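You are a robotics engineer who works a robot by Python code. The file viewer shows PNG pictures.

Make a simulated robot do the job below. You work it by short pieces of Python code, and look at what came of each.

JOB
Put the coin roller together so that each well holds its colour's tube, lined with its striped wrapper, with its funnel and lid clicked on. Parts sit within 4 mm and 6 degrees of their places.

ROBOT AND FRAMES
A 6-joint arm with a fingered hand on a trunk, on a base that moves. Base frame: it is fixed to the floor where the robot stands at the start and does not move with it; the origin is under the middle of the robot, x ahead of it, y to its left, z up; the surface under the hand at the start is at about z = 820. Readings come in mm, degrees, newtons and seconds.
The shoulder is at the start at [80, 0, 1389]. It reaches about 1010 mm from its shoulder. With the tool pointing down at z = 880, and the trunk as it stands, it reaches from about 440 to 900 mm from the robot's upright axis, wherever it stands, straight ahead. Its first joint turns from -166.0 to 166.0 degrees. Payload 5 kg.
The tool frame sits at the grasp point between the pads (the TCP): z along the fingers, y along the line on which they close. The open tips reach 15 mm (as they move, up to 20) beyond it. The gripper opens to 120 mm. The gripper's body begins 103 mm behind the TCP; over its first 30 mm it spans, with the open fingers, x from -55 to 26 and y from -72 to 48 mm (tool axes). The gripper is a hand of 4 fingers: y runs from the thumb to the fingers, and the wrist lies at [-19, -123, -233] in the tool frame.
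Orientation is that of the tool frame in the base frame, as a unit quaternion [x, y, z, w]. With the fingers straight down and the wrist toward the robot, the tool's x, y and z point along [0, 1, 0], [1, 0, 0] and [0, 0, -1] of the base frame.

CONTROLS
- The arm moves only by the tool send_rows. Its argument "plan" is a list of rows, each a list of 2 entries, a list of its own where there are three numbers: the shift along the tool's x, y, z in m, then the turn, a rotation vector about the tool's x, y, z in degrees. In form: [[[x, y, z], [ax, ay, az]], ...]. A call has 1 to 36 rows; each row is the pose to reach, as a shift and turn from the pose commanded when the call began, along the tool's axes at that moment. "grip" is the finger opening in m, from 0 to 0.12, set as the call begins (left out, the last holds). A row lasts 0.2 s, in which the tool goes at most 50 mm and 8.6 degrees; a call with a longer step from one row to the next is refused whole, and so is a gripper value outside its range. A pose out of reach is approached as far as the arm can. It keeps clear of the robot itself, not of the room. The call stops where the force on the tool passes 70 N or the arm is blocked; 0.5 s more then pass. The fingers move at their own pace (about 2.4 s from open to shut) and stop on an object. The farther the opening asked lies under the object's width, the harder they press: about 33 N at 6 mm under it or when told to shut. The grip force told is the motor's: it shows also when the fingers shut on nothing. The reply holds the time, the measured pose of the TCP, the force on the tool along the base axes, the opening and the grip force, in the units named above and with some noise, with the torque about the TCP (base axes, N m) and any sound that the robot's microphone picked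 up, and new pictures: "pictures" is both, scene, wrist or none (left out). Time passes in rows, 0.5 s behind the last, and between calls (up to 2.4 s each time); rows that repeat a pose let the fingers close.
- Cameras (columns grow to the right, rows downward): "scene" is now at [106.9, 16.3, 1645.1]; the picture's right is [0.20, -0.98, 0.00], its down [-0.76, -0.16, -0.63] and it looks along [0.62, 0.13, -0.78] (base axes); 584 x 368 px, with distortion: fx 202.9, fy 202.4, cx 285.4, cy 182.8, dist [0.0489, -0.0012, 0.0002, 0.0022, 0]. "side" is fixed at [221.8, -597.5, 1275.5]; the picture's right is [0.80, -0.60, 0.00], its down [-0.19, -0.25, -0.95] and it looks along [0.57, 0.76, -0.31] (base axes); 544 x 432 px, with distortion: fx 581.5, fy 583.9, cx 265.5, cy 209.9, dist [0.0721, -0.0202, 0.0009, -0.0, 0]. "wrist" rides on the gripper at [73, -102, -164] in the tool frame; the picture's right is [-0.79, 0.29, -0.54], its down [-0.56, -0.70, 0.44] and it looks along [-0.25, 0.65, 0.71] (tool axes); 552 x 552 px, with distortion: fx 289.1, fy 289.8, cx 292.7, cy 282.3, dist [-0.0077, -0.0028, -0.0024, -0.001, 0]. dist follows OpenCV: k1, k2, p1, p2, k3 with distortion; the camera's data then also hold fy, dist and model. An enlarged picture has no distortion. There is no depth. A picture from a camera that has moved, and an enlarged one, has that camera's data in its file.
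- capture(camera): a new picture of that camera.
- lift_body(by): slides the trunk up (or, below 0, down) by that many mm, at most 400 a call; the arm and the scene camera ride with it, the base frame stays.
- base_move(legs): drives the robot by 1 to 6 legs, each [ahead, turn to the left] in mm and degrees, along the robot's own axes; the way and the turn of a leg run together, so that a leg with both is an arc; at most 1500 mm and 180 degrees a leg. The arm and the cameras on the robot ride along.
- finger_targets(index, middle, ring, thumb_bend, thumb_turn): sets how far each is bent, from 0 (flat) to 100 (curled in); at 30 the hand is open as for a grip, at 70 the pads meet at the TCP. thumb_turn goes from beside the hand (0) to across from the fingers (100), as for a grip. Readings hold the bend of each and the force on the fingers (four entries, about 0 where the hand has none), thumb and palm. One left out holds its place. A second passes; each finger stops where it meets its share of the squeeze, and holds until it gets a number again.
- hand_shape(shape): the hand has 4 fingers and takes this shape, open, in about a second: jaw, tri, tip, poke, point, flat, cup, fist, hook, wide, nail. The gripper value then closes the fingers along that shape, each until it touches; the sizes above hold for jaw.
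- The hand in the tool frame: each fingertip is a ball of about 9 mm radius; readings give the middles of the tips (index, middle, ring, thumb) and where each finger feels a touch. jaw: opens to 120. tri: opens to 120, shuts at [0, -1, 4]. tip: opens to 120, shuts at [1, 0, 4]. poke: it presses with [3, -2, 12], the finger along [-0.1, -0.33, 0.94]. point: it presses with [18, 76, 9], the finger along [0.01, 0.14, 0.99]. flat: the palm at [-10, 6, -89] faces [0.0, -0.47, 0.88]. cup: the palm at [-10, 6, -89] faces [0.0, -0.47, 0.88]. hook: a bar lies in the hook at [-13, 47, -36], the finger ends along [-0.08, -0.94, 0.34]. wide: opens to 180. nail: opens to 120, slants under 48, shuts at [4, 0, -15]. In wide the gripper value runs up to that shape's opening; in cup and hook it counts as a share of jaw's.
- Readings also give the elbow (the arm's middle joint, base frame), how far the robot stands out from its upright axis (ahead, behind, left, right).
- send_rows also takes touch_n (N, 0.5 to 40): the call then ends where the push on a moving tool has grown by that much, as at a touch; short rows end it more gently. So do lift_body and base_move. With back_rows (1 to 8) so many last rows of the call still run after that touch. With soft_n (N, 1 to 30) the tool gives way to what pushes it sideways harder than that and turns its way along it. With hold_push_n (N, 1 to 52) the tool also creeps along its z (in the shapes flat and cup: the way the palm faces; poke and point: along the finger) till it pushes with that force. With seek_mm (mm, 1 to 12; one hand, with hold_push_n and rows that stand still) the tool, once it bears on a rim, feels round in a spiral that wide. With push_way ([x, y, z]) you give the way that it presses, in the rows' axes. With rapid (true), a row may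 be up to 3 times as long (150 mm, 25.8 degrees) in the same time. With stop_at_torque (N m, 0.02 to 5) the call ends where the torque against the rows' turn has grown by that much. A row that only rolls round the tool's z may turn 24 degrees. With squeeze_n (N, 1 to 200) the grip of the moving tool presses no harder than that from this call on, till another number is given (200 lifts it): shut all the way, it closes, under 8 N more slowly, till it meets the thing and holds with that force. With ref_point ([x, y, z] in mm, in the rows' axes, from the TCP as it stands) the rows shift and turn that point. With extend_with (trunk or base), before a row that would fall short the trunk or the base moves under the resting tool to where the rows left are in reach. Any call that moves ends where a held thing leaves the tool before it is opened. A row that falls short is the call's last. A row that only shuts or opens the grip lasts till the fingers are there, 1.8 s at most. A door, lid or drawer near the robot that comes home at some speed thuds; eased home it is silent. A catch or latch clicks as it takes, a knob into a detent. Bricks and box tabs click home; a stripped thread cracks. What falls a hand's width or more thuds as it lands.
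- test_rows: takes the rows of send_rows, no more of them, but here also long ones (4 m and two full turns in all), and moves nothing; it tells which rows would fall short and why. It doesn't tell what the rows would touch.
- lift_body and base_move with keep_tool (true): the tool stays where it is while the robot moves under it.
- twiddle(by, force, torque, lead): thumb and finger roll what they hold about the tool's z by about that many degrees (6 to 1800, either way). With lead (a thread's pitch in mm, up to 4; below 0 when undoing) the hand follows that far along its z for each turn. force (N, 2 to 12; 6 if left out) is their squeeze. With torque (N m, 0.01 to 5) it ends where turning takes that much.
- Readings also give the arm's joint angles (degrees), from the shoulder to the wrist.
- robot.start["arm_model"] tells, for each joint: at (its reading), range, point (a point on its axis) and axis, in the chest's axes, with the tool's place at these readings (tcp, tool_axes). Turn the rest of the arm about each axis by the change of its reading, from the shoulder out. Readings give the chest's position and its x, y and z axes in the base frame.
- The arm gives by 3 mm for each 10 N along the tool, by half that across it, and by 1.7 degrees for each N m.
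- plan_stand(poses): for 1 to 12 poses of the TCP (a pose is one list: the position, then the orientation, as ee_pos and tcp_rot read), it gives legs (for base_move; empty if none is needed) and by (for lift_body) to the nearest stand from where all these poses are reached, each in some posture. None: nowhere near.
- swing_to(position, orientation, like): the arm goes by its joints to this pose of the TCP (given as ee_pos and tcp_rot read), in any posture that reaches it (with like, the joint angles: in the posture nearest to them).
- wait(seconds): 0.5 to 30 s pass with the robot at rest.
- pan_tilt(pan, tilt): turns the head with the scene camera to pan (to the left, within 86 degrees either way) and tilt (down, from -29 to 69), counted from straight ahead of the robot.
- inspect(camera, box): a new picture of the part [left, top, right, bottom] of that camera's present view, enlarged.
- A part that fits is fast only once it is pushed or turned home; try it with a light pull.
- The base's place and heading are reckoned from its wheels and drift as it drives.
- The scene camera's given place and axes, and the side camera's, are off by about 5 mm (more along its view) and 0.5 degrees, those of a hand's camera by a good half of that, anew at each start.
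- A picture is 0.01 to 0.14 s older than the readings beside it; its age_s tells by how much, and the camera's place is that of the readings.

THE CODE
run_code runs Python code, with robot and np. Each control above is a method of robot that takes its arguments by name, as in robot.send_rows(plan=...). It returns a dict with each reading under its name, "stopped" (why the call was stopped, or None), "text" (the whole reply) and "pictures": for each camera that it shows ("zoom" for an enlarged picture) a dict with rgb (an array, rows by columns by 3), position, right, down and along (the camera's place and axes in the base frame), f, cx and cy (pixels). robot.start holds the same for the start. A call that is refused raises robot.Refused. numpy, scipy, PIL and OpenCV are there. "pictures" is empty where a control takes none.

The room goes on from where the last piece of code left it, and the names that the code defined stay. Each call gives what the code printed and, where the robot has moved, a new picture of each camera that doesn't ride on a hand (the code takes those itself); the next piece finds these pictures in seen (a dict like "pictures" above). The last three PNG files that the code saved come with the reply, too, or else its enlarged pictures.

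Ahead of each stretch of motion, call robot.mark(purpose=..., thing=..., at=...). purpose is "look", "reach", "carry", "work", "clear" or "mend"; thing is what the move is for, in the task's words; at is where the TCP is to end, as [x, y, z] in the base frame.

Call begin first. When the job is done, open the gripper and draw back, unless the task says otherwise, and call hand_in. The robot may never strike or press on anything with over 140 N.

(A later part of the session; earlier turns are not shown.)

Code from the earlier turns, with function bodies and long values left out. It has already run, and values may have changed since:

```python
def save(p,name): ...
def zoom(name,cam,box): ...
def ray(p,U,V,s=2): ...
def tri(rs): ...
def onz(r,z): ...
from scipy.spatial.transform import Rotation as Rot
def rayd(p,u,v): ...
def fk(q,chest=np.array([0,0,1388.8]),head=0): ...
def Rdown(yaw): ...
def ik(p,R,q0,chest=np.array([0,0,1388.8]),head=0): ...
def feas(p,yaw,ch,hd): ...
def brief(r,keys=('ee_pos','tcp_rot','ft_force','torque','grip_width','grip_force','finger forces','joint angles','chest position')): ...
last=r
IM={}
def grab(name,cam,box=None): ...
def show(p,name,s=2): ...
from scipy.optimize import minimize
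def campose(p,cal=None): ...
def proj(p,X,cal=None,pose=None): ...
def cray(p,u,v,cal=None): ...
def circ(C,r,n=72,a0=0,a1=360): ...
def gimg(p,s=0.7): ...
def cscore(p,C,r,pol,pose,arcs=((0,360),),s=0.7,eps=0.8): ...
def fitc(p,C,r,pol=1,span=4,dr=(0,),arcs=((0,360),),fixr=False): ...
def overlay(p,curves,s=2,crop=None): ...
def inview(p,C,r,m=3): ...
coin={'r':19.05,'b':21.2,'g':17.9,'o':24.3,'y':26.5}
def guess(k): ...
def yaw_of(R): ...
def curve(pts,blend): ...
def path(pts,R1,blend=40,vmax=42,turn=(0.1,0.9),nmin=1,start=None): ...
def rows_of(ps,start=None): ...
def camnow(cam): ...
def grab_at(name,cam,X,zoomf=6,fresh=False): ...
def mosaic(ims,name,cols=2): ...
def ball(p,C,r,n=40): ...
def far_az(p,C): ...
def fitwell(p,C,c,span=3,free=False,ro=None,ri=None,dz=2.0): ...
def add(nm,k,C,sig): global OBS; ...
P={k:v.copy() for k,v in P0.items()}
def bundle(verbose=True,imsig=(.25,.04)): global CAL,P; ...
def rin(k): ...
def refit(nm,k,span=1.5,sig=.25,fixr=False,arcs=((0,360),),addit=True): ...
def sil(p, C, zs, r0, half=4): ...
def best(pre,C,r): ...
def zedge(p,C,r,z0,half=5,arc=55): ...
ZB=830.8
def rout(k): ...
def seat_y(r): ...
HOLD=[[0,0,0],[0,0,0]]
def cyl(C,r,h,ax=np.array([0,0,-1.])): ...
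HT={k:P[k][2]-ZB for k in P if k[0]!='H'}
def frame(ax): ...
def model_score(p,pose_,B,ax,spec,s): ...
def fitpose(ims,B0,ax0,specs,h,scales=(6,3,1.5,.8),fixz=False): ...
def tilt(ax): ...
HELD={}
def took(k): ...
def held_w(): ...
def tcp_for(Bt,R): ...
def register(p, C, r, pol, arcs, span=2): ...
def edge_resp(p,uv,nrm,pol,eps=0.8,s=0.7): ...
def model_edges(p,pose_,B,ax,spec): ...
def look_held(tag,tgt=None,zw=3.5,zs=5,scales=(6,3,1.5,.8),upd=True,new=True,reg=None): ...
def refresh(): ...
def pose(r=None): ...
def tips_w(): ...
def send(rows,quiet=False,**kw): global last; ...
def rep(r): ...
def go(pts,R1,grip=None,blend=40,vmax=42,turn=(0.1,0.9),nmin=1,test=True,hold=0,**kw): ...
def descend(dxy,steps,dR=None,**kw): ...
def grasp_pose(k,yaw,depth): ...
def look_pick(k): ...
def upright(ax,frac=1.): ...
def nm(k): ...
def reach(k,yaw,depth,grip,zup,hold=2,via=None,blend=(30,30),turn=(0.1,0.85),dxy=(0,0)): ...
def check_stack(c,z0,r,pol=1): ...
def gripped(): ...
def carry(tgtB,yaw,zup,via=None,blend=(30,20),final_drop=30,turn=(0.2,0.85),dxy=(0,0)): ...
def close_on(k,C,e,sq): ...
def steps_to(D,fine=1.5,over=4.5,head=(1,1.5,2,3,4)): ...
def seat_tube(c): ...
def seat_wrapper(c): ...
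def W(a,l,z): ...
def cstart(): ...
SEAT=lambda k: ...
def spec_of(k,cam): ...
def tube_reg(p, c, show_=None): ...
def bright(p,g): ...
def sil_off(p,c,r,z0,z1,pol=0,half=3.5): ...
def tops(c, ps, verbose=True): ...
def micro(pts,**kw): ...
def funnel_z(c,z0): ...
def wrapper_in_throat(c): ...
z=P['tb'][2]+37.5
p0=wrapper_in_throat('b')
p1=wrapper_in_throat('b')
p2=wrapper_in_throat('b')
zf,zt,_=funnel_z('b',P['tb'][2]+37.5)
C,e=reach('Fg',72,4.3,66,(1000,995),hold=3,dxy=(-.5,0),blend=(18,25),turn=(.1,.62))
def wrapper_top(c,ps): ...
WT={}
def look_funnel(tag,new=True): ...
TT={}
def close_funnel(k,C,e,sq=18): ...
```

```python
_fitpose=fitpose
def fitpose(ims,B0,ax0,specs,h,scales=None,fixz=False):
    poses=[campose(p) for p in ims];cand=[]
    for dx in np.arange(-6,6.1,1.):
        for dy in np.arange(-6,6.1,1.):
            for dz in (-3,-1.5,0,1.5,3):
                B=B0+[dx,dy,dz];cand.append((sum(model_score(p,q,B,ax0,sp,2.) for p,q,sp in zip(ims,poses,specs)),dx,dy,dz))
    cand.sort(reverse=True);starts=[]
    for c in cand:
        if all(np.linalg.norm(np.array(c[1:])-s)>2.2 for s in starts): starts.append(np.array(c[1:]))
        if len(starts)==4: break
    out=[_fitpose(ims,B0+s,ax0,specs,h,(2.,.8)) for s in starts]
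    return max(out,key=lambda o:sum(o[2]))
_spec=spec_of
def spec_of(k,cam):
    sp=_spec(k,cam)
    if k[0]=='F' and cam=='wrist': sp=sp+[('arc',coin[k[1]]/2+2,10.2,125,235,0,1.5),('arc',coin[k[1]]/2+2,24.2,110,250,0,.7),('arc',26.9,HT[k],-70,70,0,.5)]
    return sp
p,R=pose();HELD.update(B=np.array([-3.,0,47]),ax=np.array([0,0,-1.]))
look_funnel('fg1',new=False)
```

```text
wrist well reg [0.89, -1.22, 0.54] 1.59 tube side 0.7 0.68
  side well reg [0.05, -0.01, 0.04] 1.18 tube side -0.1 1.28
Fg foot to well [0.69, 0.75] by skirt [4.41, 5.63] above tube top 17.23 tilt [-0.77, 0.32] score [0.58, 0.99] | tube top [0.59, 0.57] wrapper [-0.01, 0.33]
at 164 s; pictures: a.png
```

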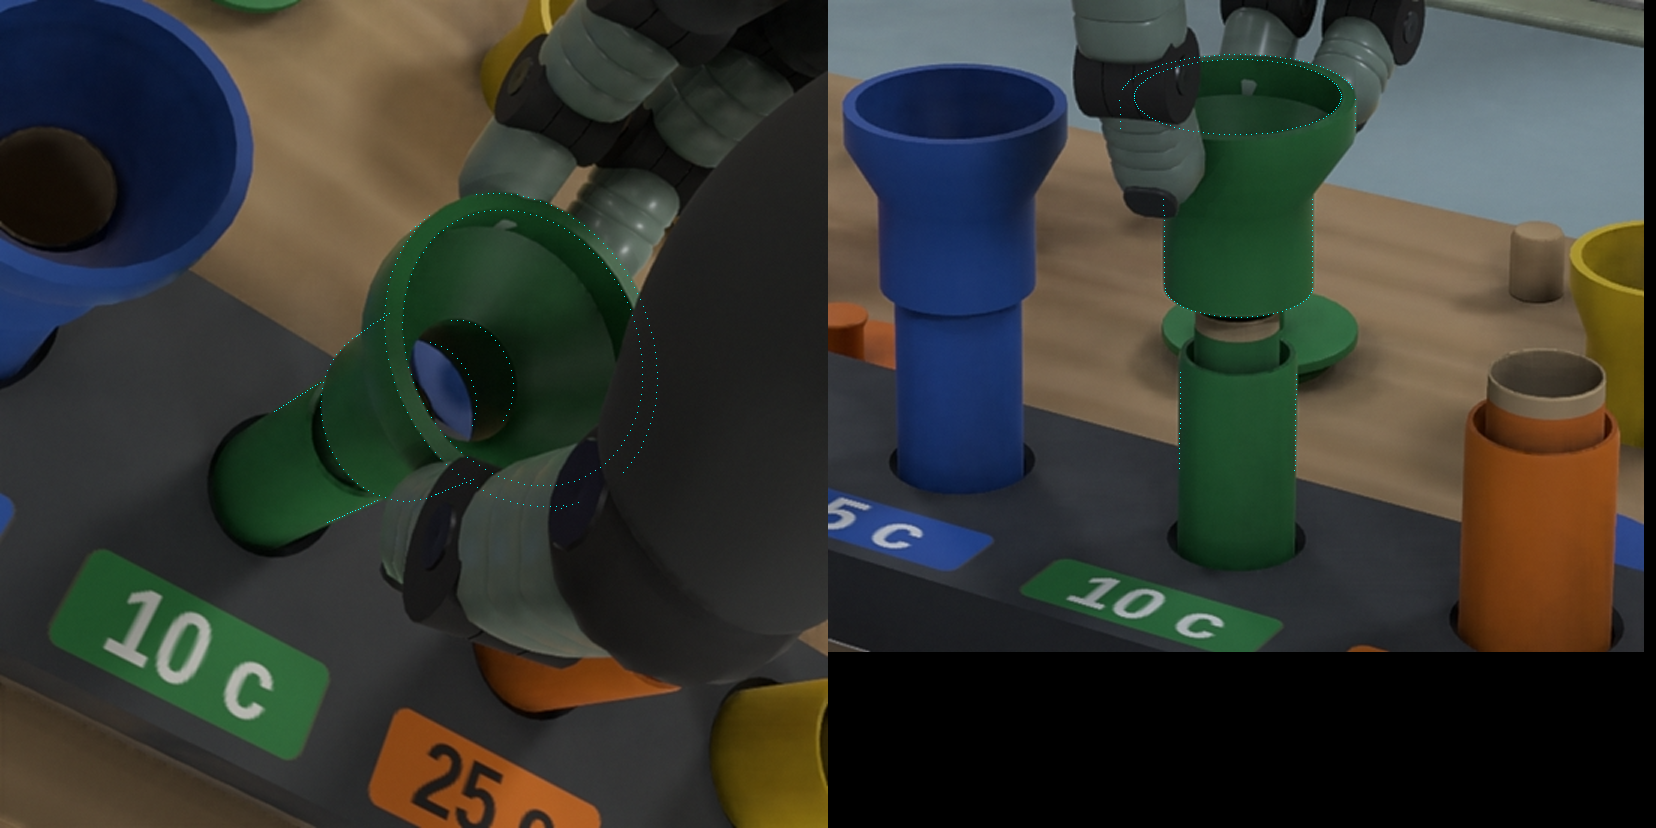

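```python
def seat_funnel(c,bias=(0,0)):
    B,ax=held_w();H=P['H'+c];aim=(TT[c]+WT[c])/2
    if np.linalg.norm(aim-WT[c])>.5: aim=WT[c]+(aim-WT[c])*.5/np.linalg.norm(aim-WT[c])
    d=H[:2]+aim-B[:2]+bias;D=B[2]-P['t'+c][2]
    head=[.5,1,1.5];rest=D-4-sum(head);n=int(np.ceil(rest/3))
    r=descend(d,head+[rest/n]*n+[1.5]*13,dR=upright(ax),nlat=3,touch_n=5)
    zf,zt,p=funnel_z(c,held_w()[0][2]+47.3);return r,zf-P['t'+c][2]
r,dz=seat_funnel('g')
show(bright(grab_at('x','wrist',held_w()[0]+[0,0,20],4.5,fresh=True),2),'a',1.3);show(IM['chk'],'b',1.3)
```

```text
t=168.5 stop=stopped in row 20: the force on the tool changed by as much  p=[708.5   6.2 948.7] (read [708.7, 5.1, 949.0]) yaw=21.6 tilt=[-0.84, 0.34] F=[-0.2, 0.6, 2.3] w=43.9 ff=[8.9, 8.6, 0.0, 0.1, 17.5, 0.0] {'heard': 'snap'}
g funnel foot z 903.9 ( -9.6 from tube top ) rim z 951.3 side offset 0.85
at 168 s; pictures: scene, side, a.png, b.png
```

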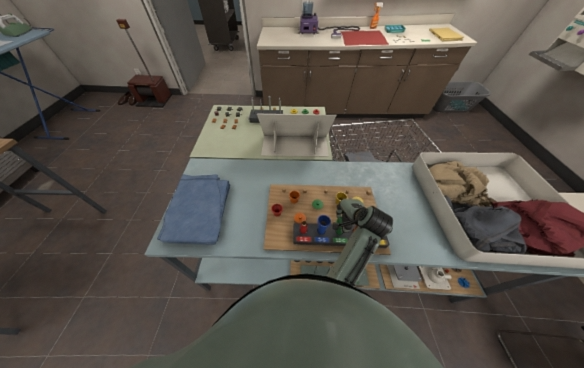

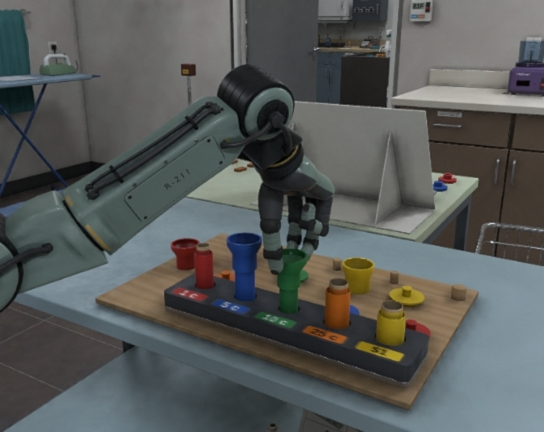

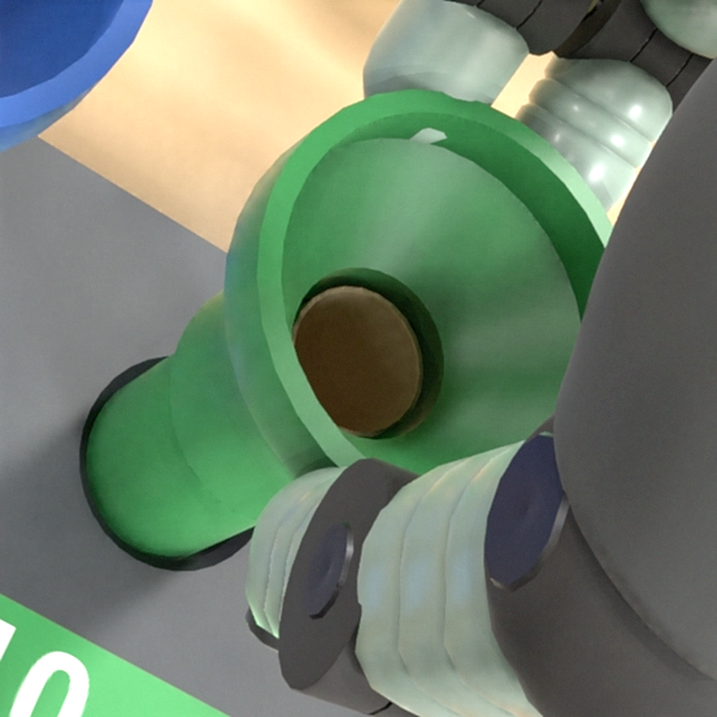

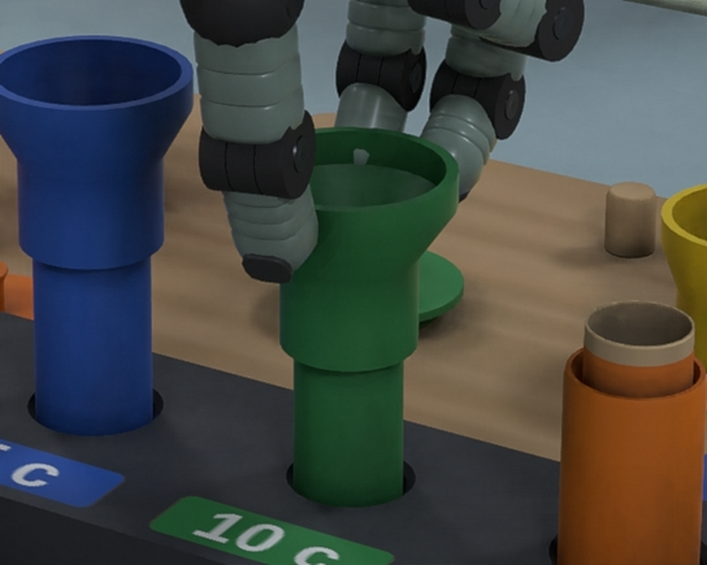

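```python
P['fg']=np.array([*P['Hg'][:2],951.3])
ch=np.array(last['chest position']);hd=12.04
print('model check',fk(last['joint angles'],ch,hd)[0],last['ee_pos'])
def clear(p,yaw):
    q,e=ik(np.array(p,float),Rdown(yaw),[10,20,0,90,0,-80,22-yaw],ch,hd);pts=fk(q,ch,hd)[2];E,Wr=pts[3],pts[5]
    out={}
    for c in 'rbgoy':
        T=np.array([*P['H'+c][:2],P['t'+c][2]+55]);t=np.clip((T-E)@(Wr-E)/((Wr-E)@(Wr-E)),0,1);out[c]=round(float(np.linalg.norm(E+t*(Wr-E)-T)))
    return round(e,1),np.round(q).tolist(),'elbow',E.round().tolist(),out
for k,yaw in [('Lg',22),('Lb',82),('Lb',77),('Lo',-38),('Lr',-38),('Ly',-8),('Ly',22)]:
    print(k,yaw,*clear([*P[k][:2],856],yaw))
for c in 'rbgoy':
    for yaw in (-8,22): print('lid on',c,yaw,*clear([*P['H'+c][:2],P['t'+c][2]+85],yaw)[:2])
```

```text
model check [709.1   5.3 950.2] [708.7, 5.1, 949.0]
Lg 22 0.0 [7.0, 16.0, 0.0, 85.0, 11.0, -65.0, -19.0] elbow [378.0, 44.0, 1064.0] {'r': 135, 'b': 108, 'g': 137, 'o': 186, 'y': 258}
Lb 82 0.0 [29.0, 33.0, 0.0, 57.0, 37.0, -96.0, -97.0] elbow [475.0, -42.0, 1127.0] {'r': 271, 'b': 216, 'g': 174, 'o': 136, 'y': 136}
Lb 77 0.0 [29.0, 31.0, 0.0, 60.0, 37.0, -94.0, -92.0] elbow [464.0, -40.0, 1118.0] {'r': 269, 'b': 214, 'g': 173, 'o': 135, 'y': 134}
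Lo -38 0.0 [-18.0, 8.0, 0.0, 96.0, -34.0, -88.0, 64.0] elbow [312.0, 79.0, 1047.0] {'r': 155, 'b': 215, 'g': 288, 'o': 360, 'y': 438}
Lr -38 0.0 [23.0, 19.0, 0.0, 81.0, -18.0, -67.0, 30.0] elbow [395.0, 2.0, 1072.0] {'r': 218, 'b': 164, 'g': 132, 'o': 120, 'y': 161}
Ly -8 0.0 [20.0, 29.0, 0.0, 64.0, -0.0, -56.0, 1.0] elbow [460.0, 2.0, 1108.0] {'r': 209, 'b': 156, 'g': 130, 'o': 127, 'y': 169}
Ly 22 0.0 [25.0, 35.0, 0.0, 55.0, 24.0, -60.0, -42.0] elbow [486.0, -28.0, 1132.0] {'r': 251, 'b': 195, 'g': 157, 'o': 129, 'y': 145}
lid on r -8 0.0 [-9.0, 0.0, 0.0, 132.0, -17.0, -99.0, 21.0]
lid on r 22 0.0 [3.0, 0.0, 0.0, 132.0, 8.0, -96.0, -9.0]
lid on b -8 0.0 [5.0, 2.0, 0.0, 131.0, -9.0, -97.0, 11.0]
lid on b 22 0.0 [16.0, 4.0, 0.0, 128.0, 15.0, -98.0, -19.0]
lid on g -8 0.0 [17.0, 5.0, 0.0, 125.0, -2.0, -93.0, 2.0]
lid on g 22 0.0 [26.0, 8.0, 0.0, 121.0, 21.0, -97.0, -28.0]
lid on o -8 0.0 [27.0, 10.0, 0.0, 119.0, 4.0, -92.0, -6.0]
lid on o 22 0.0 [35.0, 15.0, 0.0, 112.0, 25.0, -98.0, -35.0]
lid on y -8 0.0 [35.0, 16.0, 0.0, 108.0, 9.0, -88.0, -13.0]
lid on y 22 0.0 [41.0, 21.0, 0.0, 100.0, 28.0, -95.0, -42.0]
at 168 s; pictures: none, as the robot has not moved
```

```python
def Rlid(yaw): return Rdown(yaw)@Rot.from_euler('x',-2.5,degrees=True).as_matrix()
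LSEAT=np.array([-1.0,2.3,2.5])
def look_lid(k,tag=None):
    camnow('side');a=grab_at('pk'+k+'_w','wrist',P[k]-[0,0,8],4.2);b=grab_at('pk'+k+'_s','side',P[k],6)
    po=campose(a);sp=[('arc',27.4,10,-180,180,0,1),('arc',27.4,7,-75,75,0,.5),('arc',8.2,24,-180,180,0,1)];B0=P[k]-[0,0,24];up=np.array([0,0,1.])
    g=np.arange(-6,6.1,.75);x=np.array(max((model_score(a,po,B0+[u,v,0],up,sp,2.),u,v) for u in g for v in g)[1:])
    res=minimize(lambda x:-model_score(a,po,B0+[x[0],x[1],0],up,sp,.8),x,method='Nelder-Mead',options=dict(xatol=.02,initial_simplex=np.vstack([x,x+np.eye(2)*.4])))
    C=P[k]+[*res.x,0];p,R=pose();e=C-(p+R@LSEAT);e[2]=0
    print(k,'seen at',C,'vs map',res.x,'score',round(-res.fun,2),'hand should shift',e[:2],'tips over knob top',tips_w()[[0,1,3],2]-P[k][2])
    mosaic([overlay(a,[model_edges(a,po,C-[0,0,24],up,sp)[0]],1.2),overlay(b,[circ(P[k],8.2,30)]+[ball(b,t,9) for t in tips_w()],1.2)],'a')
    return C,e
def reach_lid(k,yaw,zup,grip=64,zh=888,hold=3,via=None,blend=(18,30),turn=(.1,.8),dxy=(0,0)):
    HELD.clear();R=Rlid(yaw);g=P[k]-R@LSEAT;g[:2]+=dxy;g[2]=857;p,_=pose()
    robot.mark(purpose='reach',thing=nm(k),at=g.round().tolist());g[2]=zh
    pts=[[p[0],p[1],zup[0]]]+([] if via is None else via)+[[g[0],g[1],zup[1]],g]
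    go(pts,R,grip=grip,blend=[blend[0]]+[50]*(len(pts)-3)+[blend[1]],hold=hold,turn=turn)
    return look_lid(k)
C,e=reach_lid('Lg',21.7,(998,985),via=[W(110,45,998)],dxy=(-.5,0))
```

```text
t=172.8 stop= p=[822.5 136.  885.7] (read [823.9, 134.4, 886.6]) yaw=21.8 tilt=[2.41, 1.06] F=[-0.2, 0.7, 0.5] w=63.7 ff=[0.0, 0.1, 0.1, 0.1, 0.0, 0.0] {}
Lg seen at [823.7 136.5 854.2] vs map [-0.9  1. ] score 0.54 hand should shift [-1.4  0.5] tips over knob top [28.6 27.9 26.8]
at 173 s; pictures: scene, side, a.png
```

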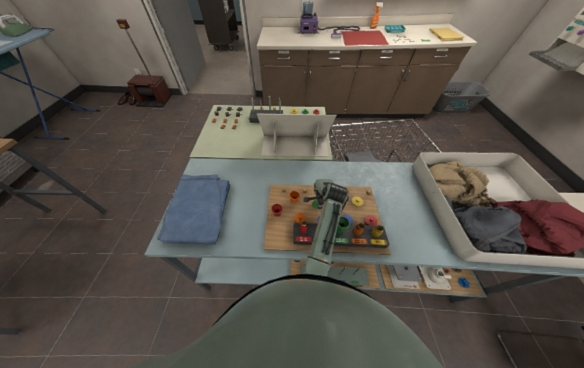

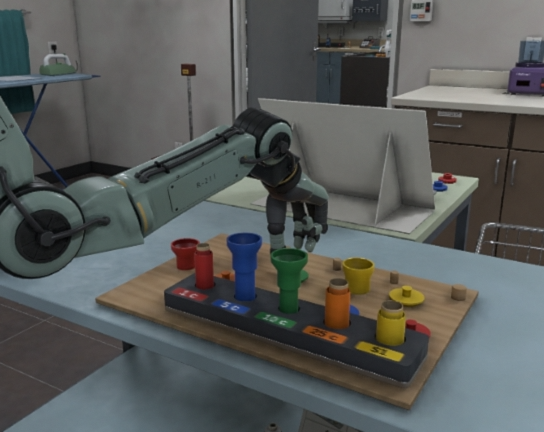

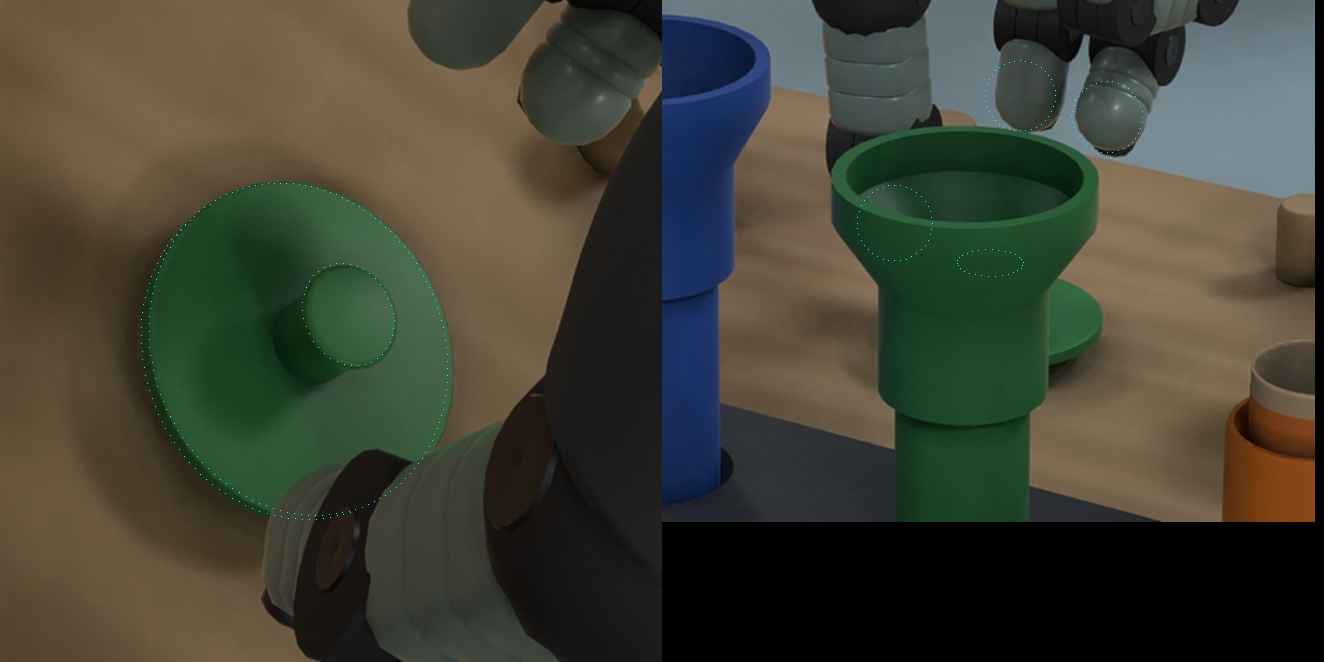

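```python
def down_on_lid(k,e,zend=855.0,grip=21):
    D=cstart()[0][2]-zend;tail=[3,2,1.2,1,.8,.8];head=[1.5,3];rest=D-sum(head)-sum(tail);n=int(np.ceil(rest/4.6))
    r=descend(e[:2],head+[rest/n]*n+tail,nlat=3,touch_n=2,grip=grip/1000)
    print(' touch',last.get('touch'),'tips',last['fingertips'])
    return look_lid(k)
C,e=down_on_lid('Lg',e)
```

```text
t=175.9 stop=stopped in row 12: the force on the tool changed by as much  p=[819.7 137.3 856.9] (read [821.2, 136.2, 858.7]) yaw=21.8 tilt=[2.46, 1.02] F=[-0.9, 0.7, 0.7] w=21.6 ff=[0.0, 0.0, 0.1, 0.0, 0.3, 0.1] {}
 touch [None, None, None, [3.7, -25.5, 15.4]] tips [[11.0, 19.0, 4.8], [-11.1, 20.3, 5.1], [-33.1, -8.1, -66.1], [0.4, -21.3, 3.8]]
Lg seen at [822.8 137.1 854.2] vs map [-1.7  1.5] score 0.42 hand should shift [ 0.5 -0.2] tips over knob top [-1.2 -1.5 -2.1]
at 176 s; pictures: scene, side, a.png
```

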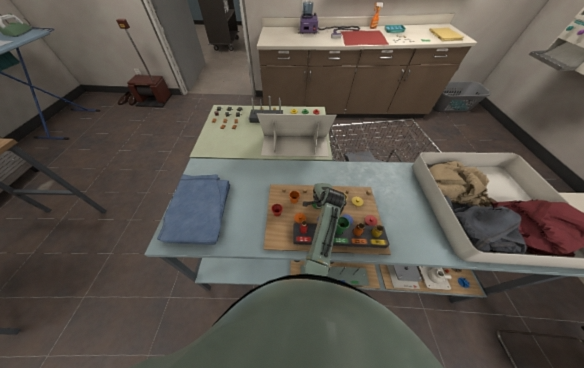

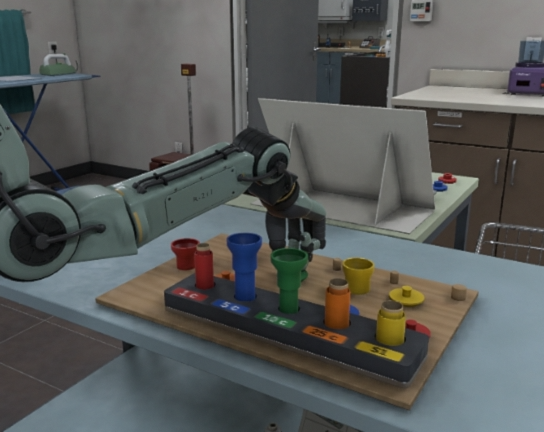

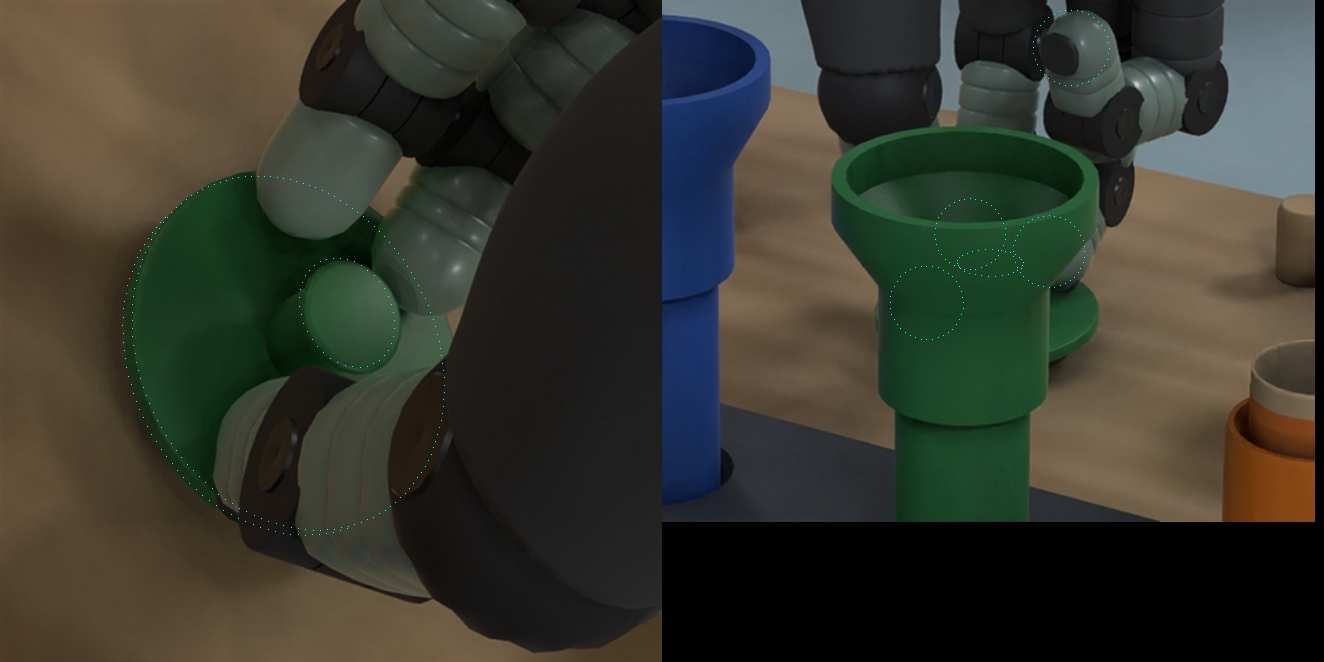

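```python
def close_lid(k,e,sq=7):
    st=cstart()
    rows=[HOLD] if np.linalg.norm(e)<1.8 else rows_of([(st[0]+e,st[1])]*6,st)
    r=send(rows,grip=0,squeeze_n=sq);print(' tips',last['fingertips'],'touch',last.get('touch'),last['grip_force'])
    p,R=pose();HELD.update(k=k,B=np.array([-2.,2.,26.5]),ax=R.T@np.array([0,0,1.]))
for c in 'rbgoy': HT['L'+c]=24.
close_lid('Lg',e)
C,e=look_lid('Lg')
```

```text
t=177.2 stop= p=[819.8 137.2 857.3] (read [821.2, 136.2, 859.0]) yaw=21.8 tilt=[2.45, 1.02] F=[0.5, -0.1, 0.5] w=8.2 ff=[0.6, 0.8, 0.0, 0.0, 1.4, 0.1] {'mean force': [-0.32, -0.06, 0.79]}
 tips [[10.9, 12.3, 5.5], [-11.2, 14.5, 4.5], [-33.1, -8.1, -66.1], [0.8, -15.8, 4.0]] touch [[5.1, 6.7, 3.1], [-7.0, 7.9, 2.9], None, [1.0, -10.3, 6.5]] 3.0
Lg seen at [822.5 137.  854.2] vs map [-2.   1.5] score 0.44 hand should shift [ 0.1 -0.2] tips over knob top [-1.8 -0.7 -1.6]
at 177 s; pictures: scene, side, a.png
```

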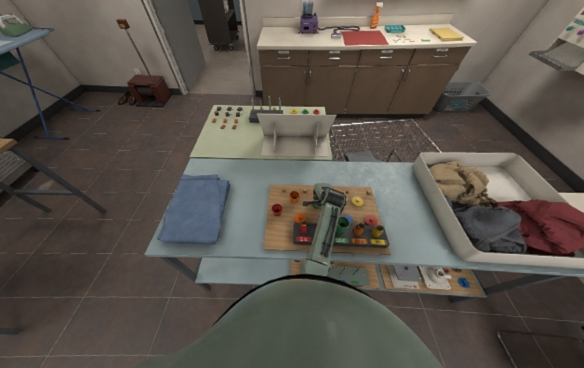

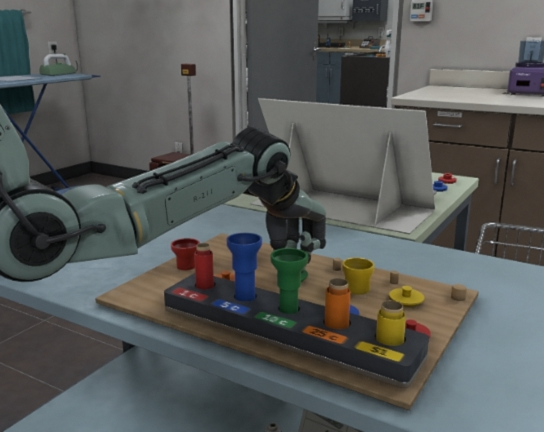

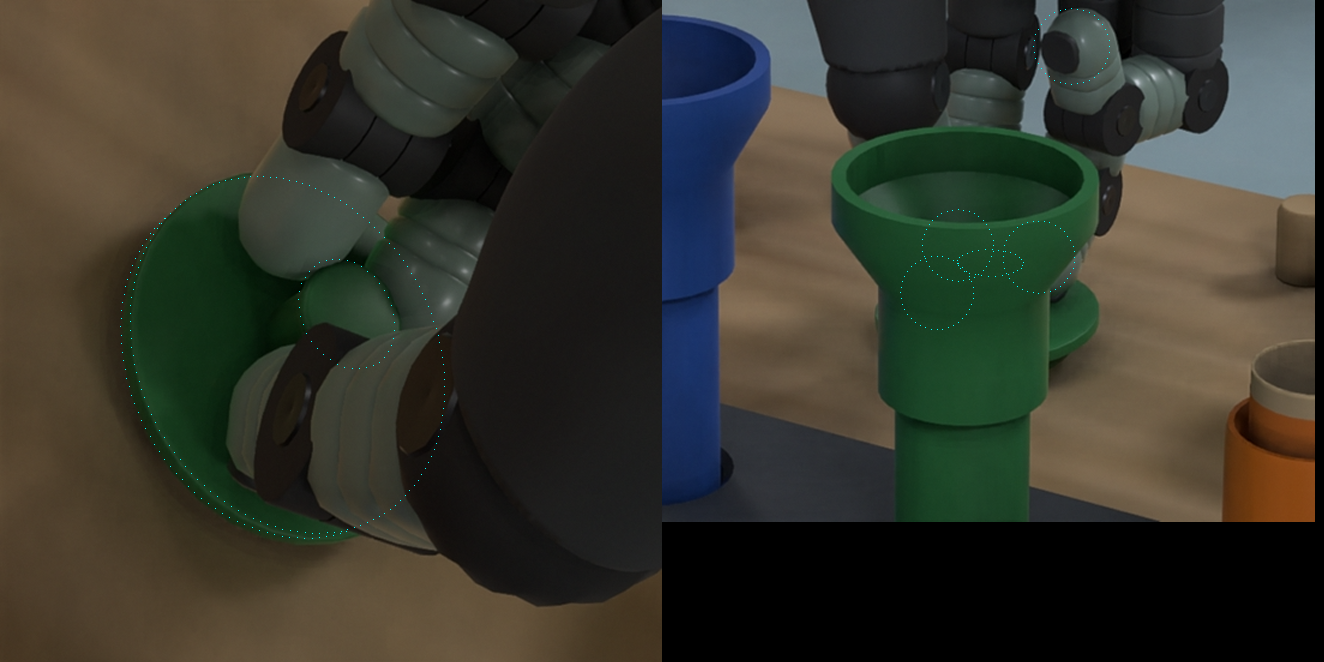

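```python
def carry_lid(c,yaw,zup,via=None,blend=(35,14),turn=(.3,.9),dxy=(0,0),hold=2):
    R=Rlid(yaw);p,_=pose();t=P['f'+c]+[0,0,6]-R@HELD['B'];t[:2]+=dxy
    robot.mark(purpose='carry',thing=nm('L'+c),at=(t-[0,0,13]).round().tolist());zb=HELD['B'][2]
    pts=[[p[0],p[1],zup[0]+zb]]+([] if via is None else [[v[0],v[1],v[2]+zb] for v in via])+[[t[0],t[1],zup[1]+zb],t]
    return go(pts,R,blend=[blend[0]]+[50]*(len(pts)-3)+[blend[1]],turn=turn,hold=hold)
carry_lid('g',21.7,(965,973));print(last['fingertips'],last.get('touch'),last['grip_force'])
camnow('side');B,ax=held_w();a=grab_at('lg1_w','wrist',B,3.2);b=grab_at('lg1_s','side',B,6)
mosaic([overlay(a,[],1.5),overlay(b,[],1.5)],'a')
```

```text
t=180.2 stop= p=[705.1   3.2 983.4] (read [705.4, 2.8, 984.5]) yaw=21.9 tilt=[2.31, 1.03] F=[-0.4, -0.1, 0.3] w=5.4 ff=[2.2, 6.1, 0.1, 0.0, 6.4, 0.1] {}
[[11.0, 11.6, 4.2], [-10.7, 11.8, 4.2], [-33.2, -5.7, -76.7], [0.0, -13.9, 4.2]] [[7.3, 7.0, 3.7], [-7.5, 7.7, 4.9], None, [0.5, -7.3, 3.7]] 4.7
at 180 s; pictures: scene, side, a.png
```

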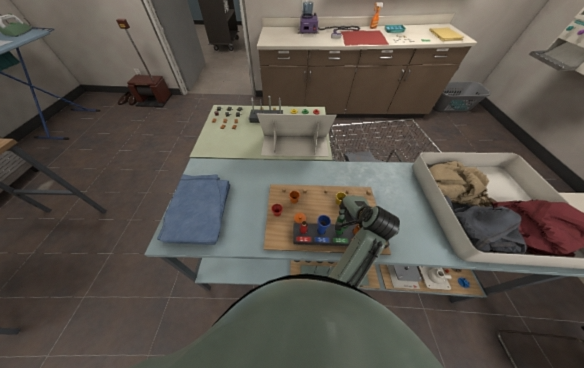

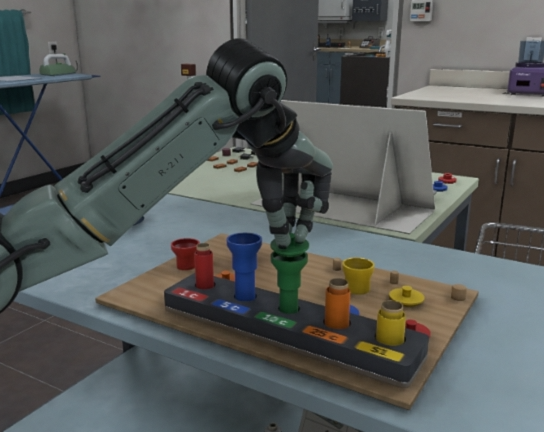

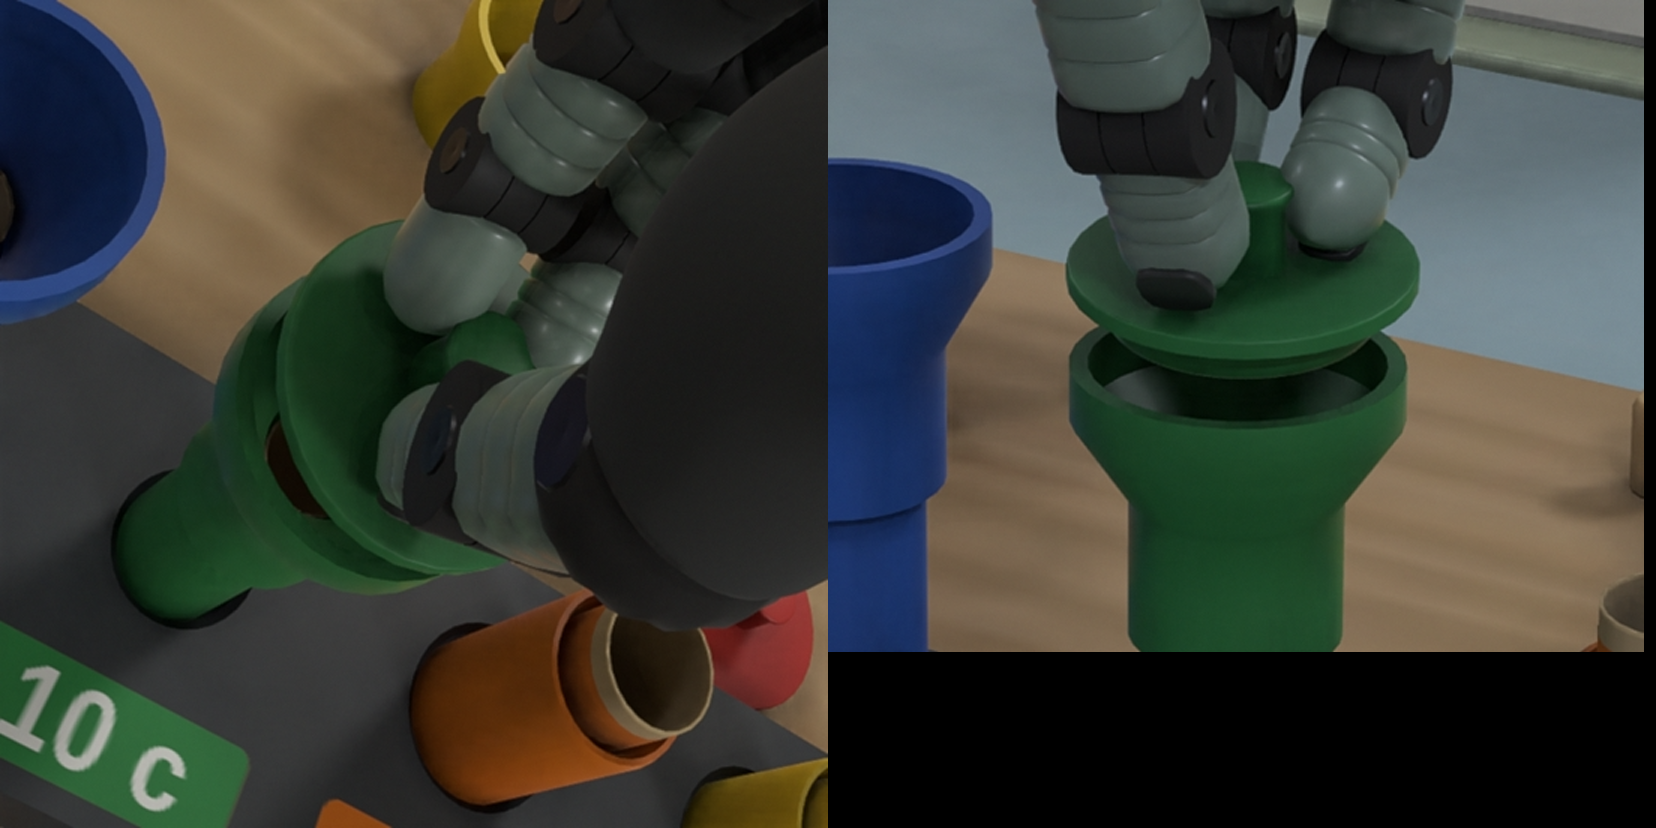

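```python
p=IM['Ly_side'];po=campose(p);C0,_,_=fitc(p,P['Ly'],8.2,0,1.5);az=far_az(p,C0)+180
def scan(hs,rs,arcs):
    return max((round(cscore(p,C0-[0,0,24-h],r,0,po,arcs),2),round(h,1),round(r,2)) for h in hs for r in rs)
print('disk top',scan(np.arange(8.5,12,.2),np.arange(26.5,29,.1),((az+95,az+160),(az+200,az+265),(az-85,az+85))))
print('disk bottom',scan(np.arange(5.5,8.2,.2),np.arange(27,29,.1),((az-85,az+85),)))
def look_lid_held(tag,new=True):
    k=HELD['k'];c=k[1];B,ax=held_w();F=P['f'+c]
    if new:
        camnow('wrist');camnow('side');grab_at(tag+'_w','wrist',B,3.2);grab_at(tag+'_s','side',B,6)
    ims=[];fs=[('arc',23.7,0,-75,75,0,1),('arc',26.9,0,-85,85,0,1),('sil',27,-7.5,-.5,0,1.5),('sil',coin[c]/2+8.3,-46,-26,0,.4)];up=np.array([0,0,1.]);eds=[]
    for n in ('_w','_s'):
        p=IM[tag+n];po=campose(p);R=po[1];f=lambda x,s:model_score(p,po,F+R[:,0]*x[0]+R[:,1]*x[1],up,fs if n=='_s' else fs[:3]+[('arc',27,-8,-70,70,0,.5)],s)
        g=np.arange(-4,4.1,.4);x=np.array(max((f([u,v],1.5),u,v) for u in g for v in g)[1:])
        res=minimize(lambda x:-f(x,.8),x,method='Nelder-Mead',options=dict(xatol=.02,initial_simplex=np.vstack([x,x+np.eye(2)*.3])))
        q=dict(p);q['position']=np.array(p['position'])-R[:,0]*res.x[0]-R[:,1]*res.x[1];ims.append(q);eds.append(model_edges(q,campose(q),F,up,fs)[0])
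        print(' funnel in',p['cam'],res.x.round(2).tolist(),round(-res.fun,2))
    sw=[('arc',RL,10,-110,110,0,1),('arc',RL,7,-80,80,0,1),('arc',8.2,24,-180,180,0,.4)]
    ss=[('arc',RL,10,-140,140,0,1),('arc',RL,7,-85,85,0,1),('sil',RL,7.3,9.7,0,2),('arc',8.2,24,-180,180,0,.5)]
    outs=[]
    for tl in ([0,0],[0,-.09],[0,.09],[.07,0],[-.07,0]):
        a0=ax+pose()[1][:,0]*tl[0]+pose()[1][:,1]*tl[1];a0/=np.linalg.norm(a0)
        poses=[campose(q) for q in ims];g=np.arange(-4.5,4.6,1.5)
        s0=max((sum(model_score(q,o,B+[u,v,w],a0,sp,2.5) for q,o,sp in zip(ims,poses,(sw,ss))),u,v,w) for u in g for v in g for w in (-3,-1.5,0,1.5,3))
        outs.append(_fitpose(ims,B+s0[1:],a0,[sw,ss],24,(2.5,1.5,.8)))
    B1,ax1,sc=max(outs,key=lambda o:sum(o[2]));p,R=pose()
    print(k,'plug foot to funnel rim',(B1-F).round(2).tolist(),'tilt',tilt(ax1),'score',np.array(sc).tolist(),'in tool',R.T@(B1-p),(R.T@ax1).round(3).tolist())
    HELD.update(B=R.T@(B1-p),ax=R.T@ax1)
    mosaic([overlay(q,[model_edges(q,campose(q),B1,ax1,s_)[0],ed],1.5) for q,s_,ed in zip(ims,(sw,ss),eds)],'a')
RL=27.9
look_lid_held('lg1',new=False)
```

```text
disk top (np.float64(1.09), np.float64(10.3), np.float64(28.0))
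disk bottom (np.float64(1.54), np.float64(7.3), np.float64(27.9))
 funnel in wrist [-2.64, -1.15] 0.75
 funnel in side [-0.47, -0.24] 1.0
Lg plug foot to funnel rim [0.27, -0.71, 7.73] tilt [-2.73, -3.39] score [0.85, 1.04] in tool [-3.2  2.8 24.5] [-0.035, -0.022, -0.999]
at 180 s; pictures: a.png
```

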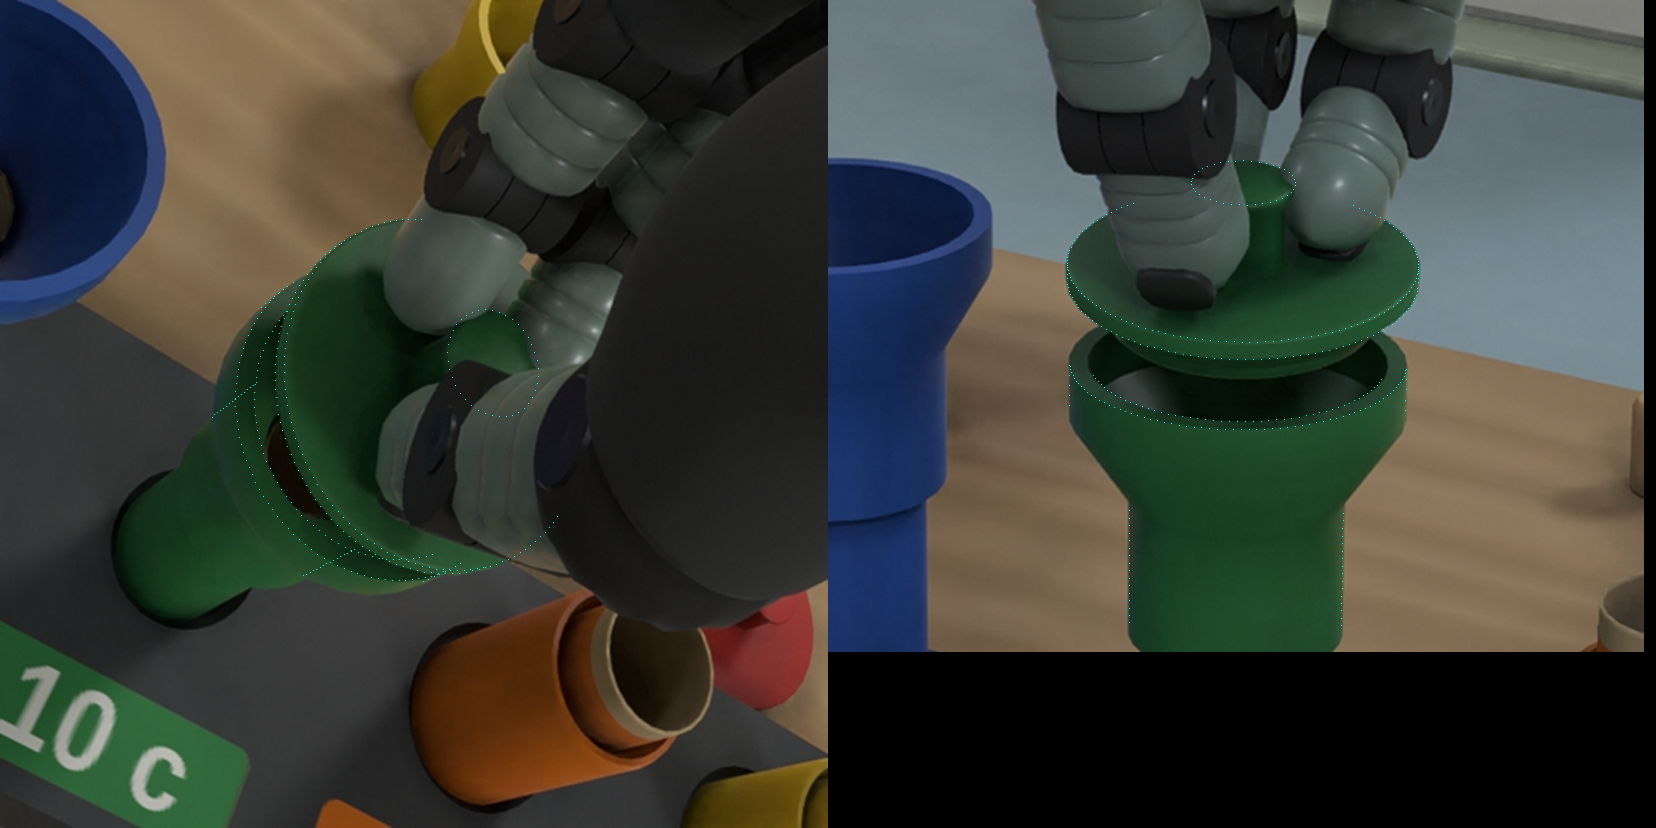

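```python
def funnel_reg(p,c,span=4):
    F=P['f'+c];up=np.array([0,0,1.])
    if p['cam']=='side': fs=[('arc',23.7,0,-85,85,1,1),('arc',26.9,0,-85,85,0,.5),('sil',27,-7.5,-.5,0,1.5),('sil',coin[c]/2+8.3,-46,-26,0,.4)]
    else: fs=[('arc',23.7,0,-75,75,1,1),('arc',27,0,62,95,c,1.5),('arc',27,0,-95,-62,c,1.5),('sil',27,-7.5,-.5,c,1.5),('arc',27,-8,35,85,c,1.5),('arc',27,-8,-85,-35,c,1.5),('arc',27,0,-60,60,0,.4)]
    po=campose(p);R=po[1];f=lambda x,s:model_score(p,po,F+R[:,0]*x[0]+R[:,1]*x[1],up,fs,s)
    g=np.arange(-span,span+.1,.4);x=np.array(max((f([u,v],1.5),u,v) for u in g for v in g)[1:])
    res=minimize(lambda x:-f(x,.8),x,method='Nelder-Mead',options=dict(xatol=.02,initial_simplex=np.vstack([x,x+np.eye(2)*.3])))
    q=dict(p);e=R[:,0]*res.x[0]+R[:,1]*res.x[1];q['position']=np.array(p['position'])-e
    print(' funnel in',p['cam'],e.round(2).tolist(),round(-res.fun,2));return q,model_edges(q,campose(q),F,up,fs)[0]
def look_lid_held(tag,new=True):
    k=HELD['k'];c=k[1];B,ax=held_w();F=P['f'+c]
    if new:
        camnow('wrist');camnow('side');grab_at(tag+'_w','wrist',B,3.2);grab_at(tag+'_s','side',B,6)
    ims,eds=zip(*[funnel_reg(IM[tag+n],c) for n in('_w','_s')])
    sw=[('arc',RL,10.2,-110,110,0,1),('arc',RL,7.2,-80,80,0,1),('arc',8.2,24,-180,180,0,.4)]
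    ss=[('arc',RL,10.2,-140,140,0,1),('arc',RL,7.2,-85,85,0,1),('sil',RL,7.5,9.9,0,2),('arc',8.2,24,-180,180,0,.5)]
    outs=[];poses=[campose(q) for q in ims];g=np.arange(-6,6.1,1.5)
    for tl in ([0,0],[0,-.07],[0,.07],[.06,0],[-.06,0]):
        a0=ax+pose()[1][:,0]*tl[0]+pose()[1][:,1]*tl[1];a0/=np.linalg.norm(a0)
        s0=max((sum(model_score(q,o,B+[u,v,w],a0,sp,2.5) for q,o,sp in zip(ims,poses,(sw,ss))),u,v,w) for u in g for v in g for w in (-3,-1.5,0,1.5,3))
        outs.append(_fitpose(ims,B+s0[1:],a0,[sw,ss],24,(2.5,1.5,.8)))
    B1,ax1,sc=max(outs,key=lambda o:sum(o[2]));p,R=pose()
    print(k,'plug foot to funnel rim',(B1-F).round(2).tolist(),'tilt',tilt(ax1),'score',np.array(sc).tolist(),'in tool',R.T@(B1-p),(R.T@ax1).round(3).tolist())
    HELD.update(B=R.T@(B1-p),ax=R.T@ax1)
    mosaic([overlay(bright(q,1.4),[model_edges(q,campose(q),B1,ax1,s_)[0],ed],1.5) for q,s_,ed in zip(ims,(sw,ss),eds)],'a')
look_lid_held('lg1',new=False)
```

```text
funnel in wrist [-0.87, 2.47, -0.84] 0.47
 funnel in side [-0.33, 0.33, 0.23] 0.98
Lg plug foot to funnel rim [0.34, -0.6, 7.53] tilt [-3.19, -3.71] score [0.86, 1.04] in tool [-3.1  2.9 24.7] [-0.038, -0.032, -0.999]
at 180 s; pictures: a.png
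```

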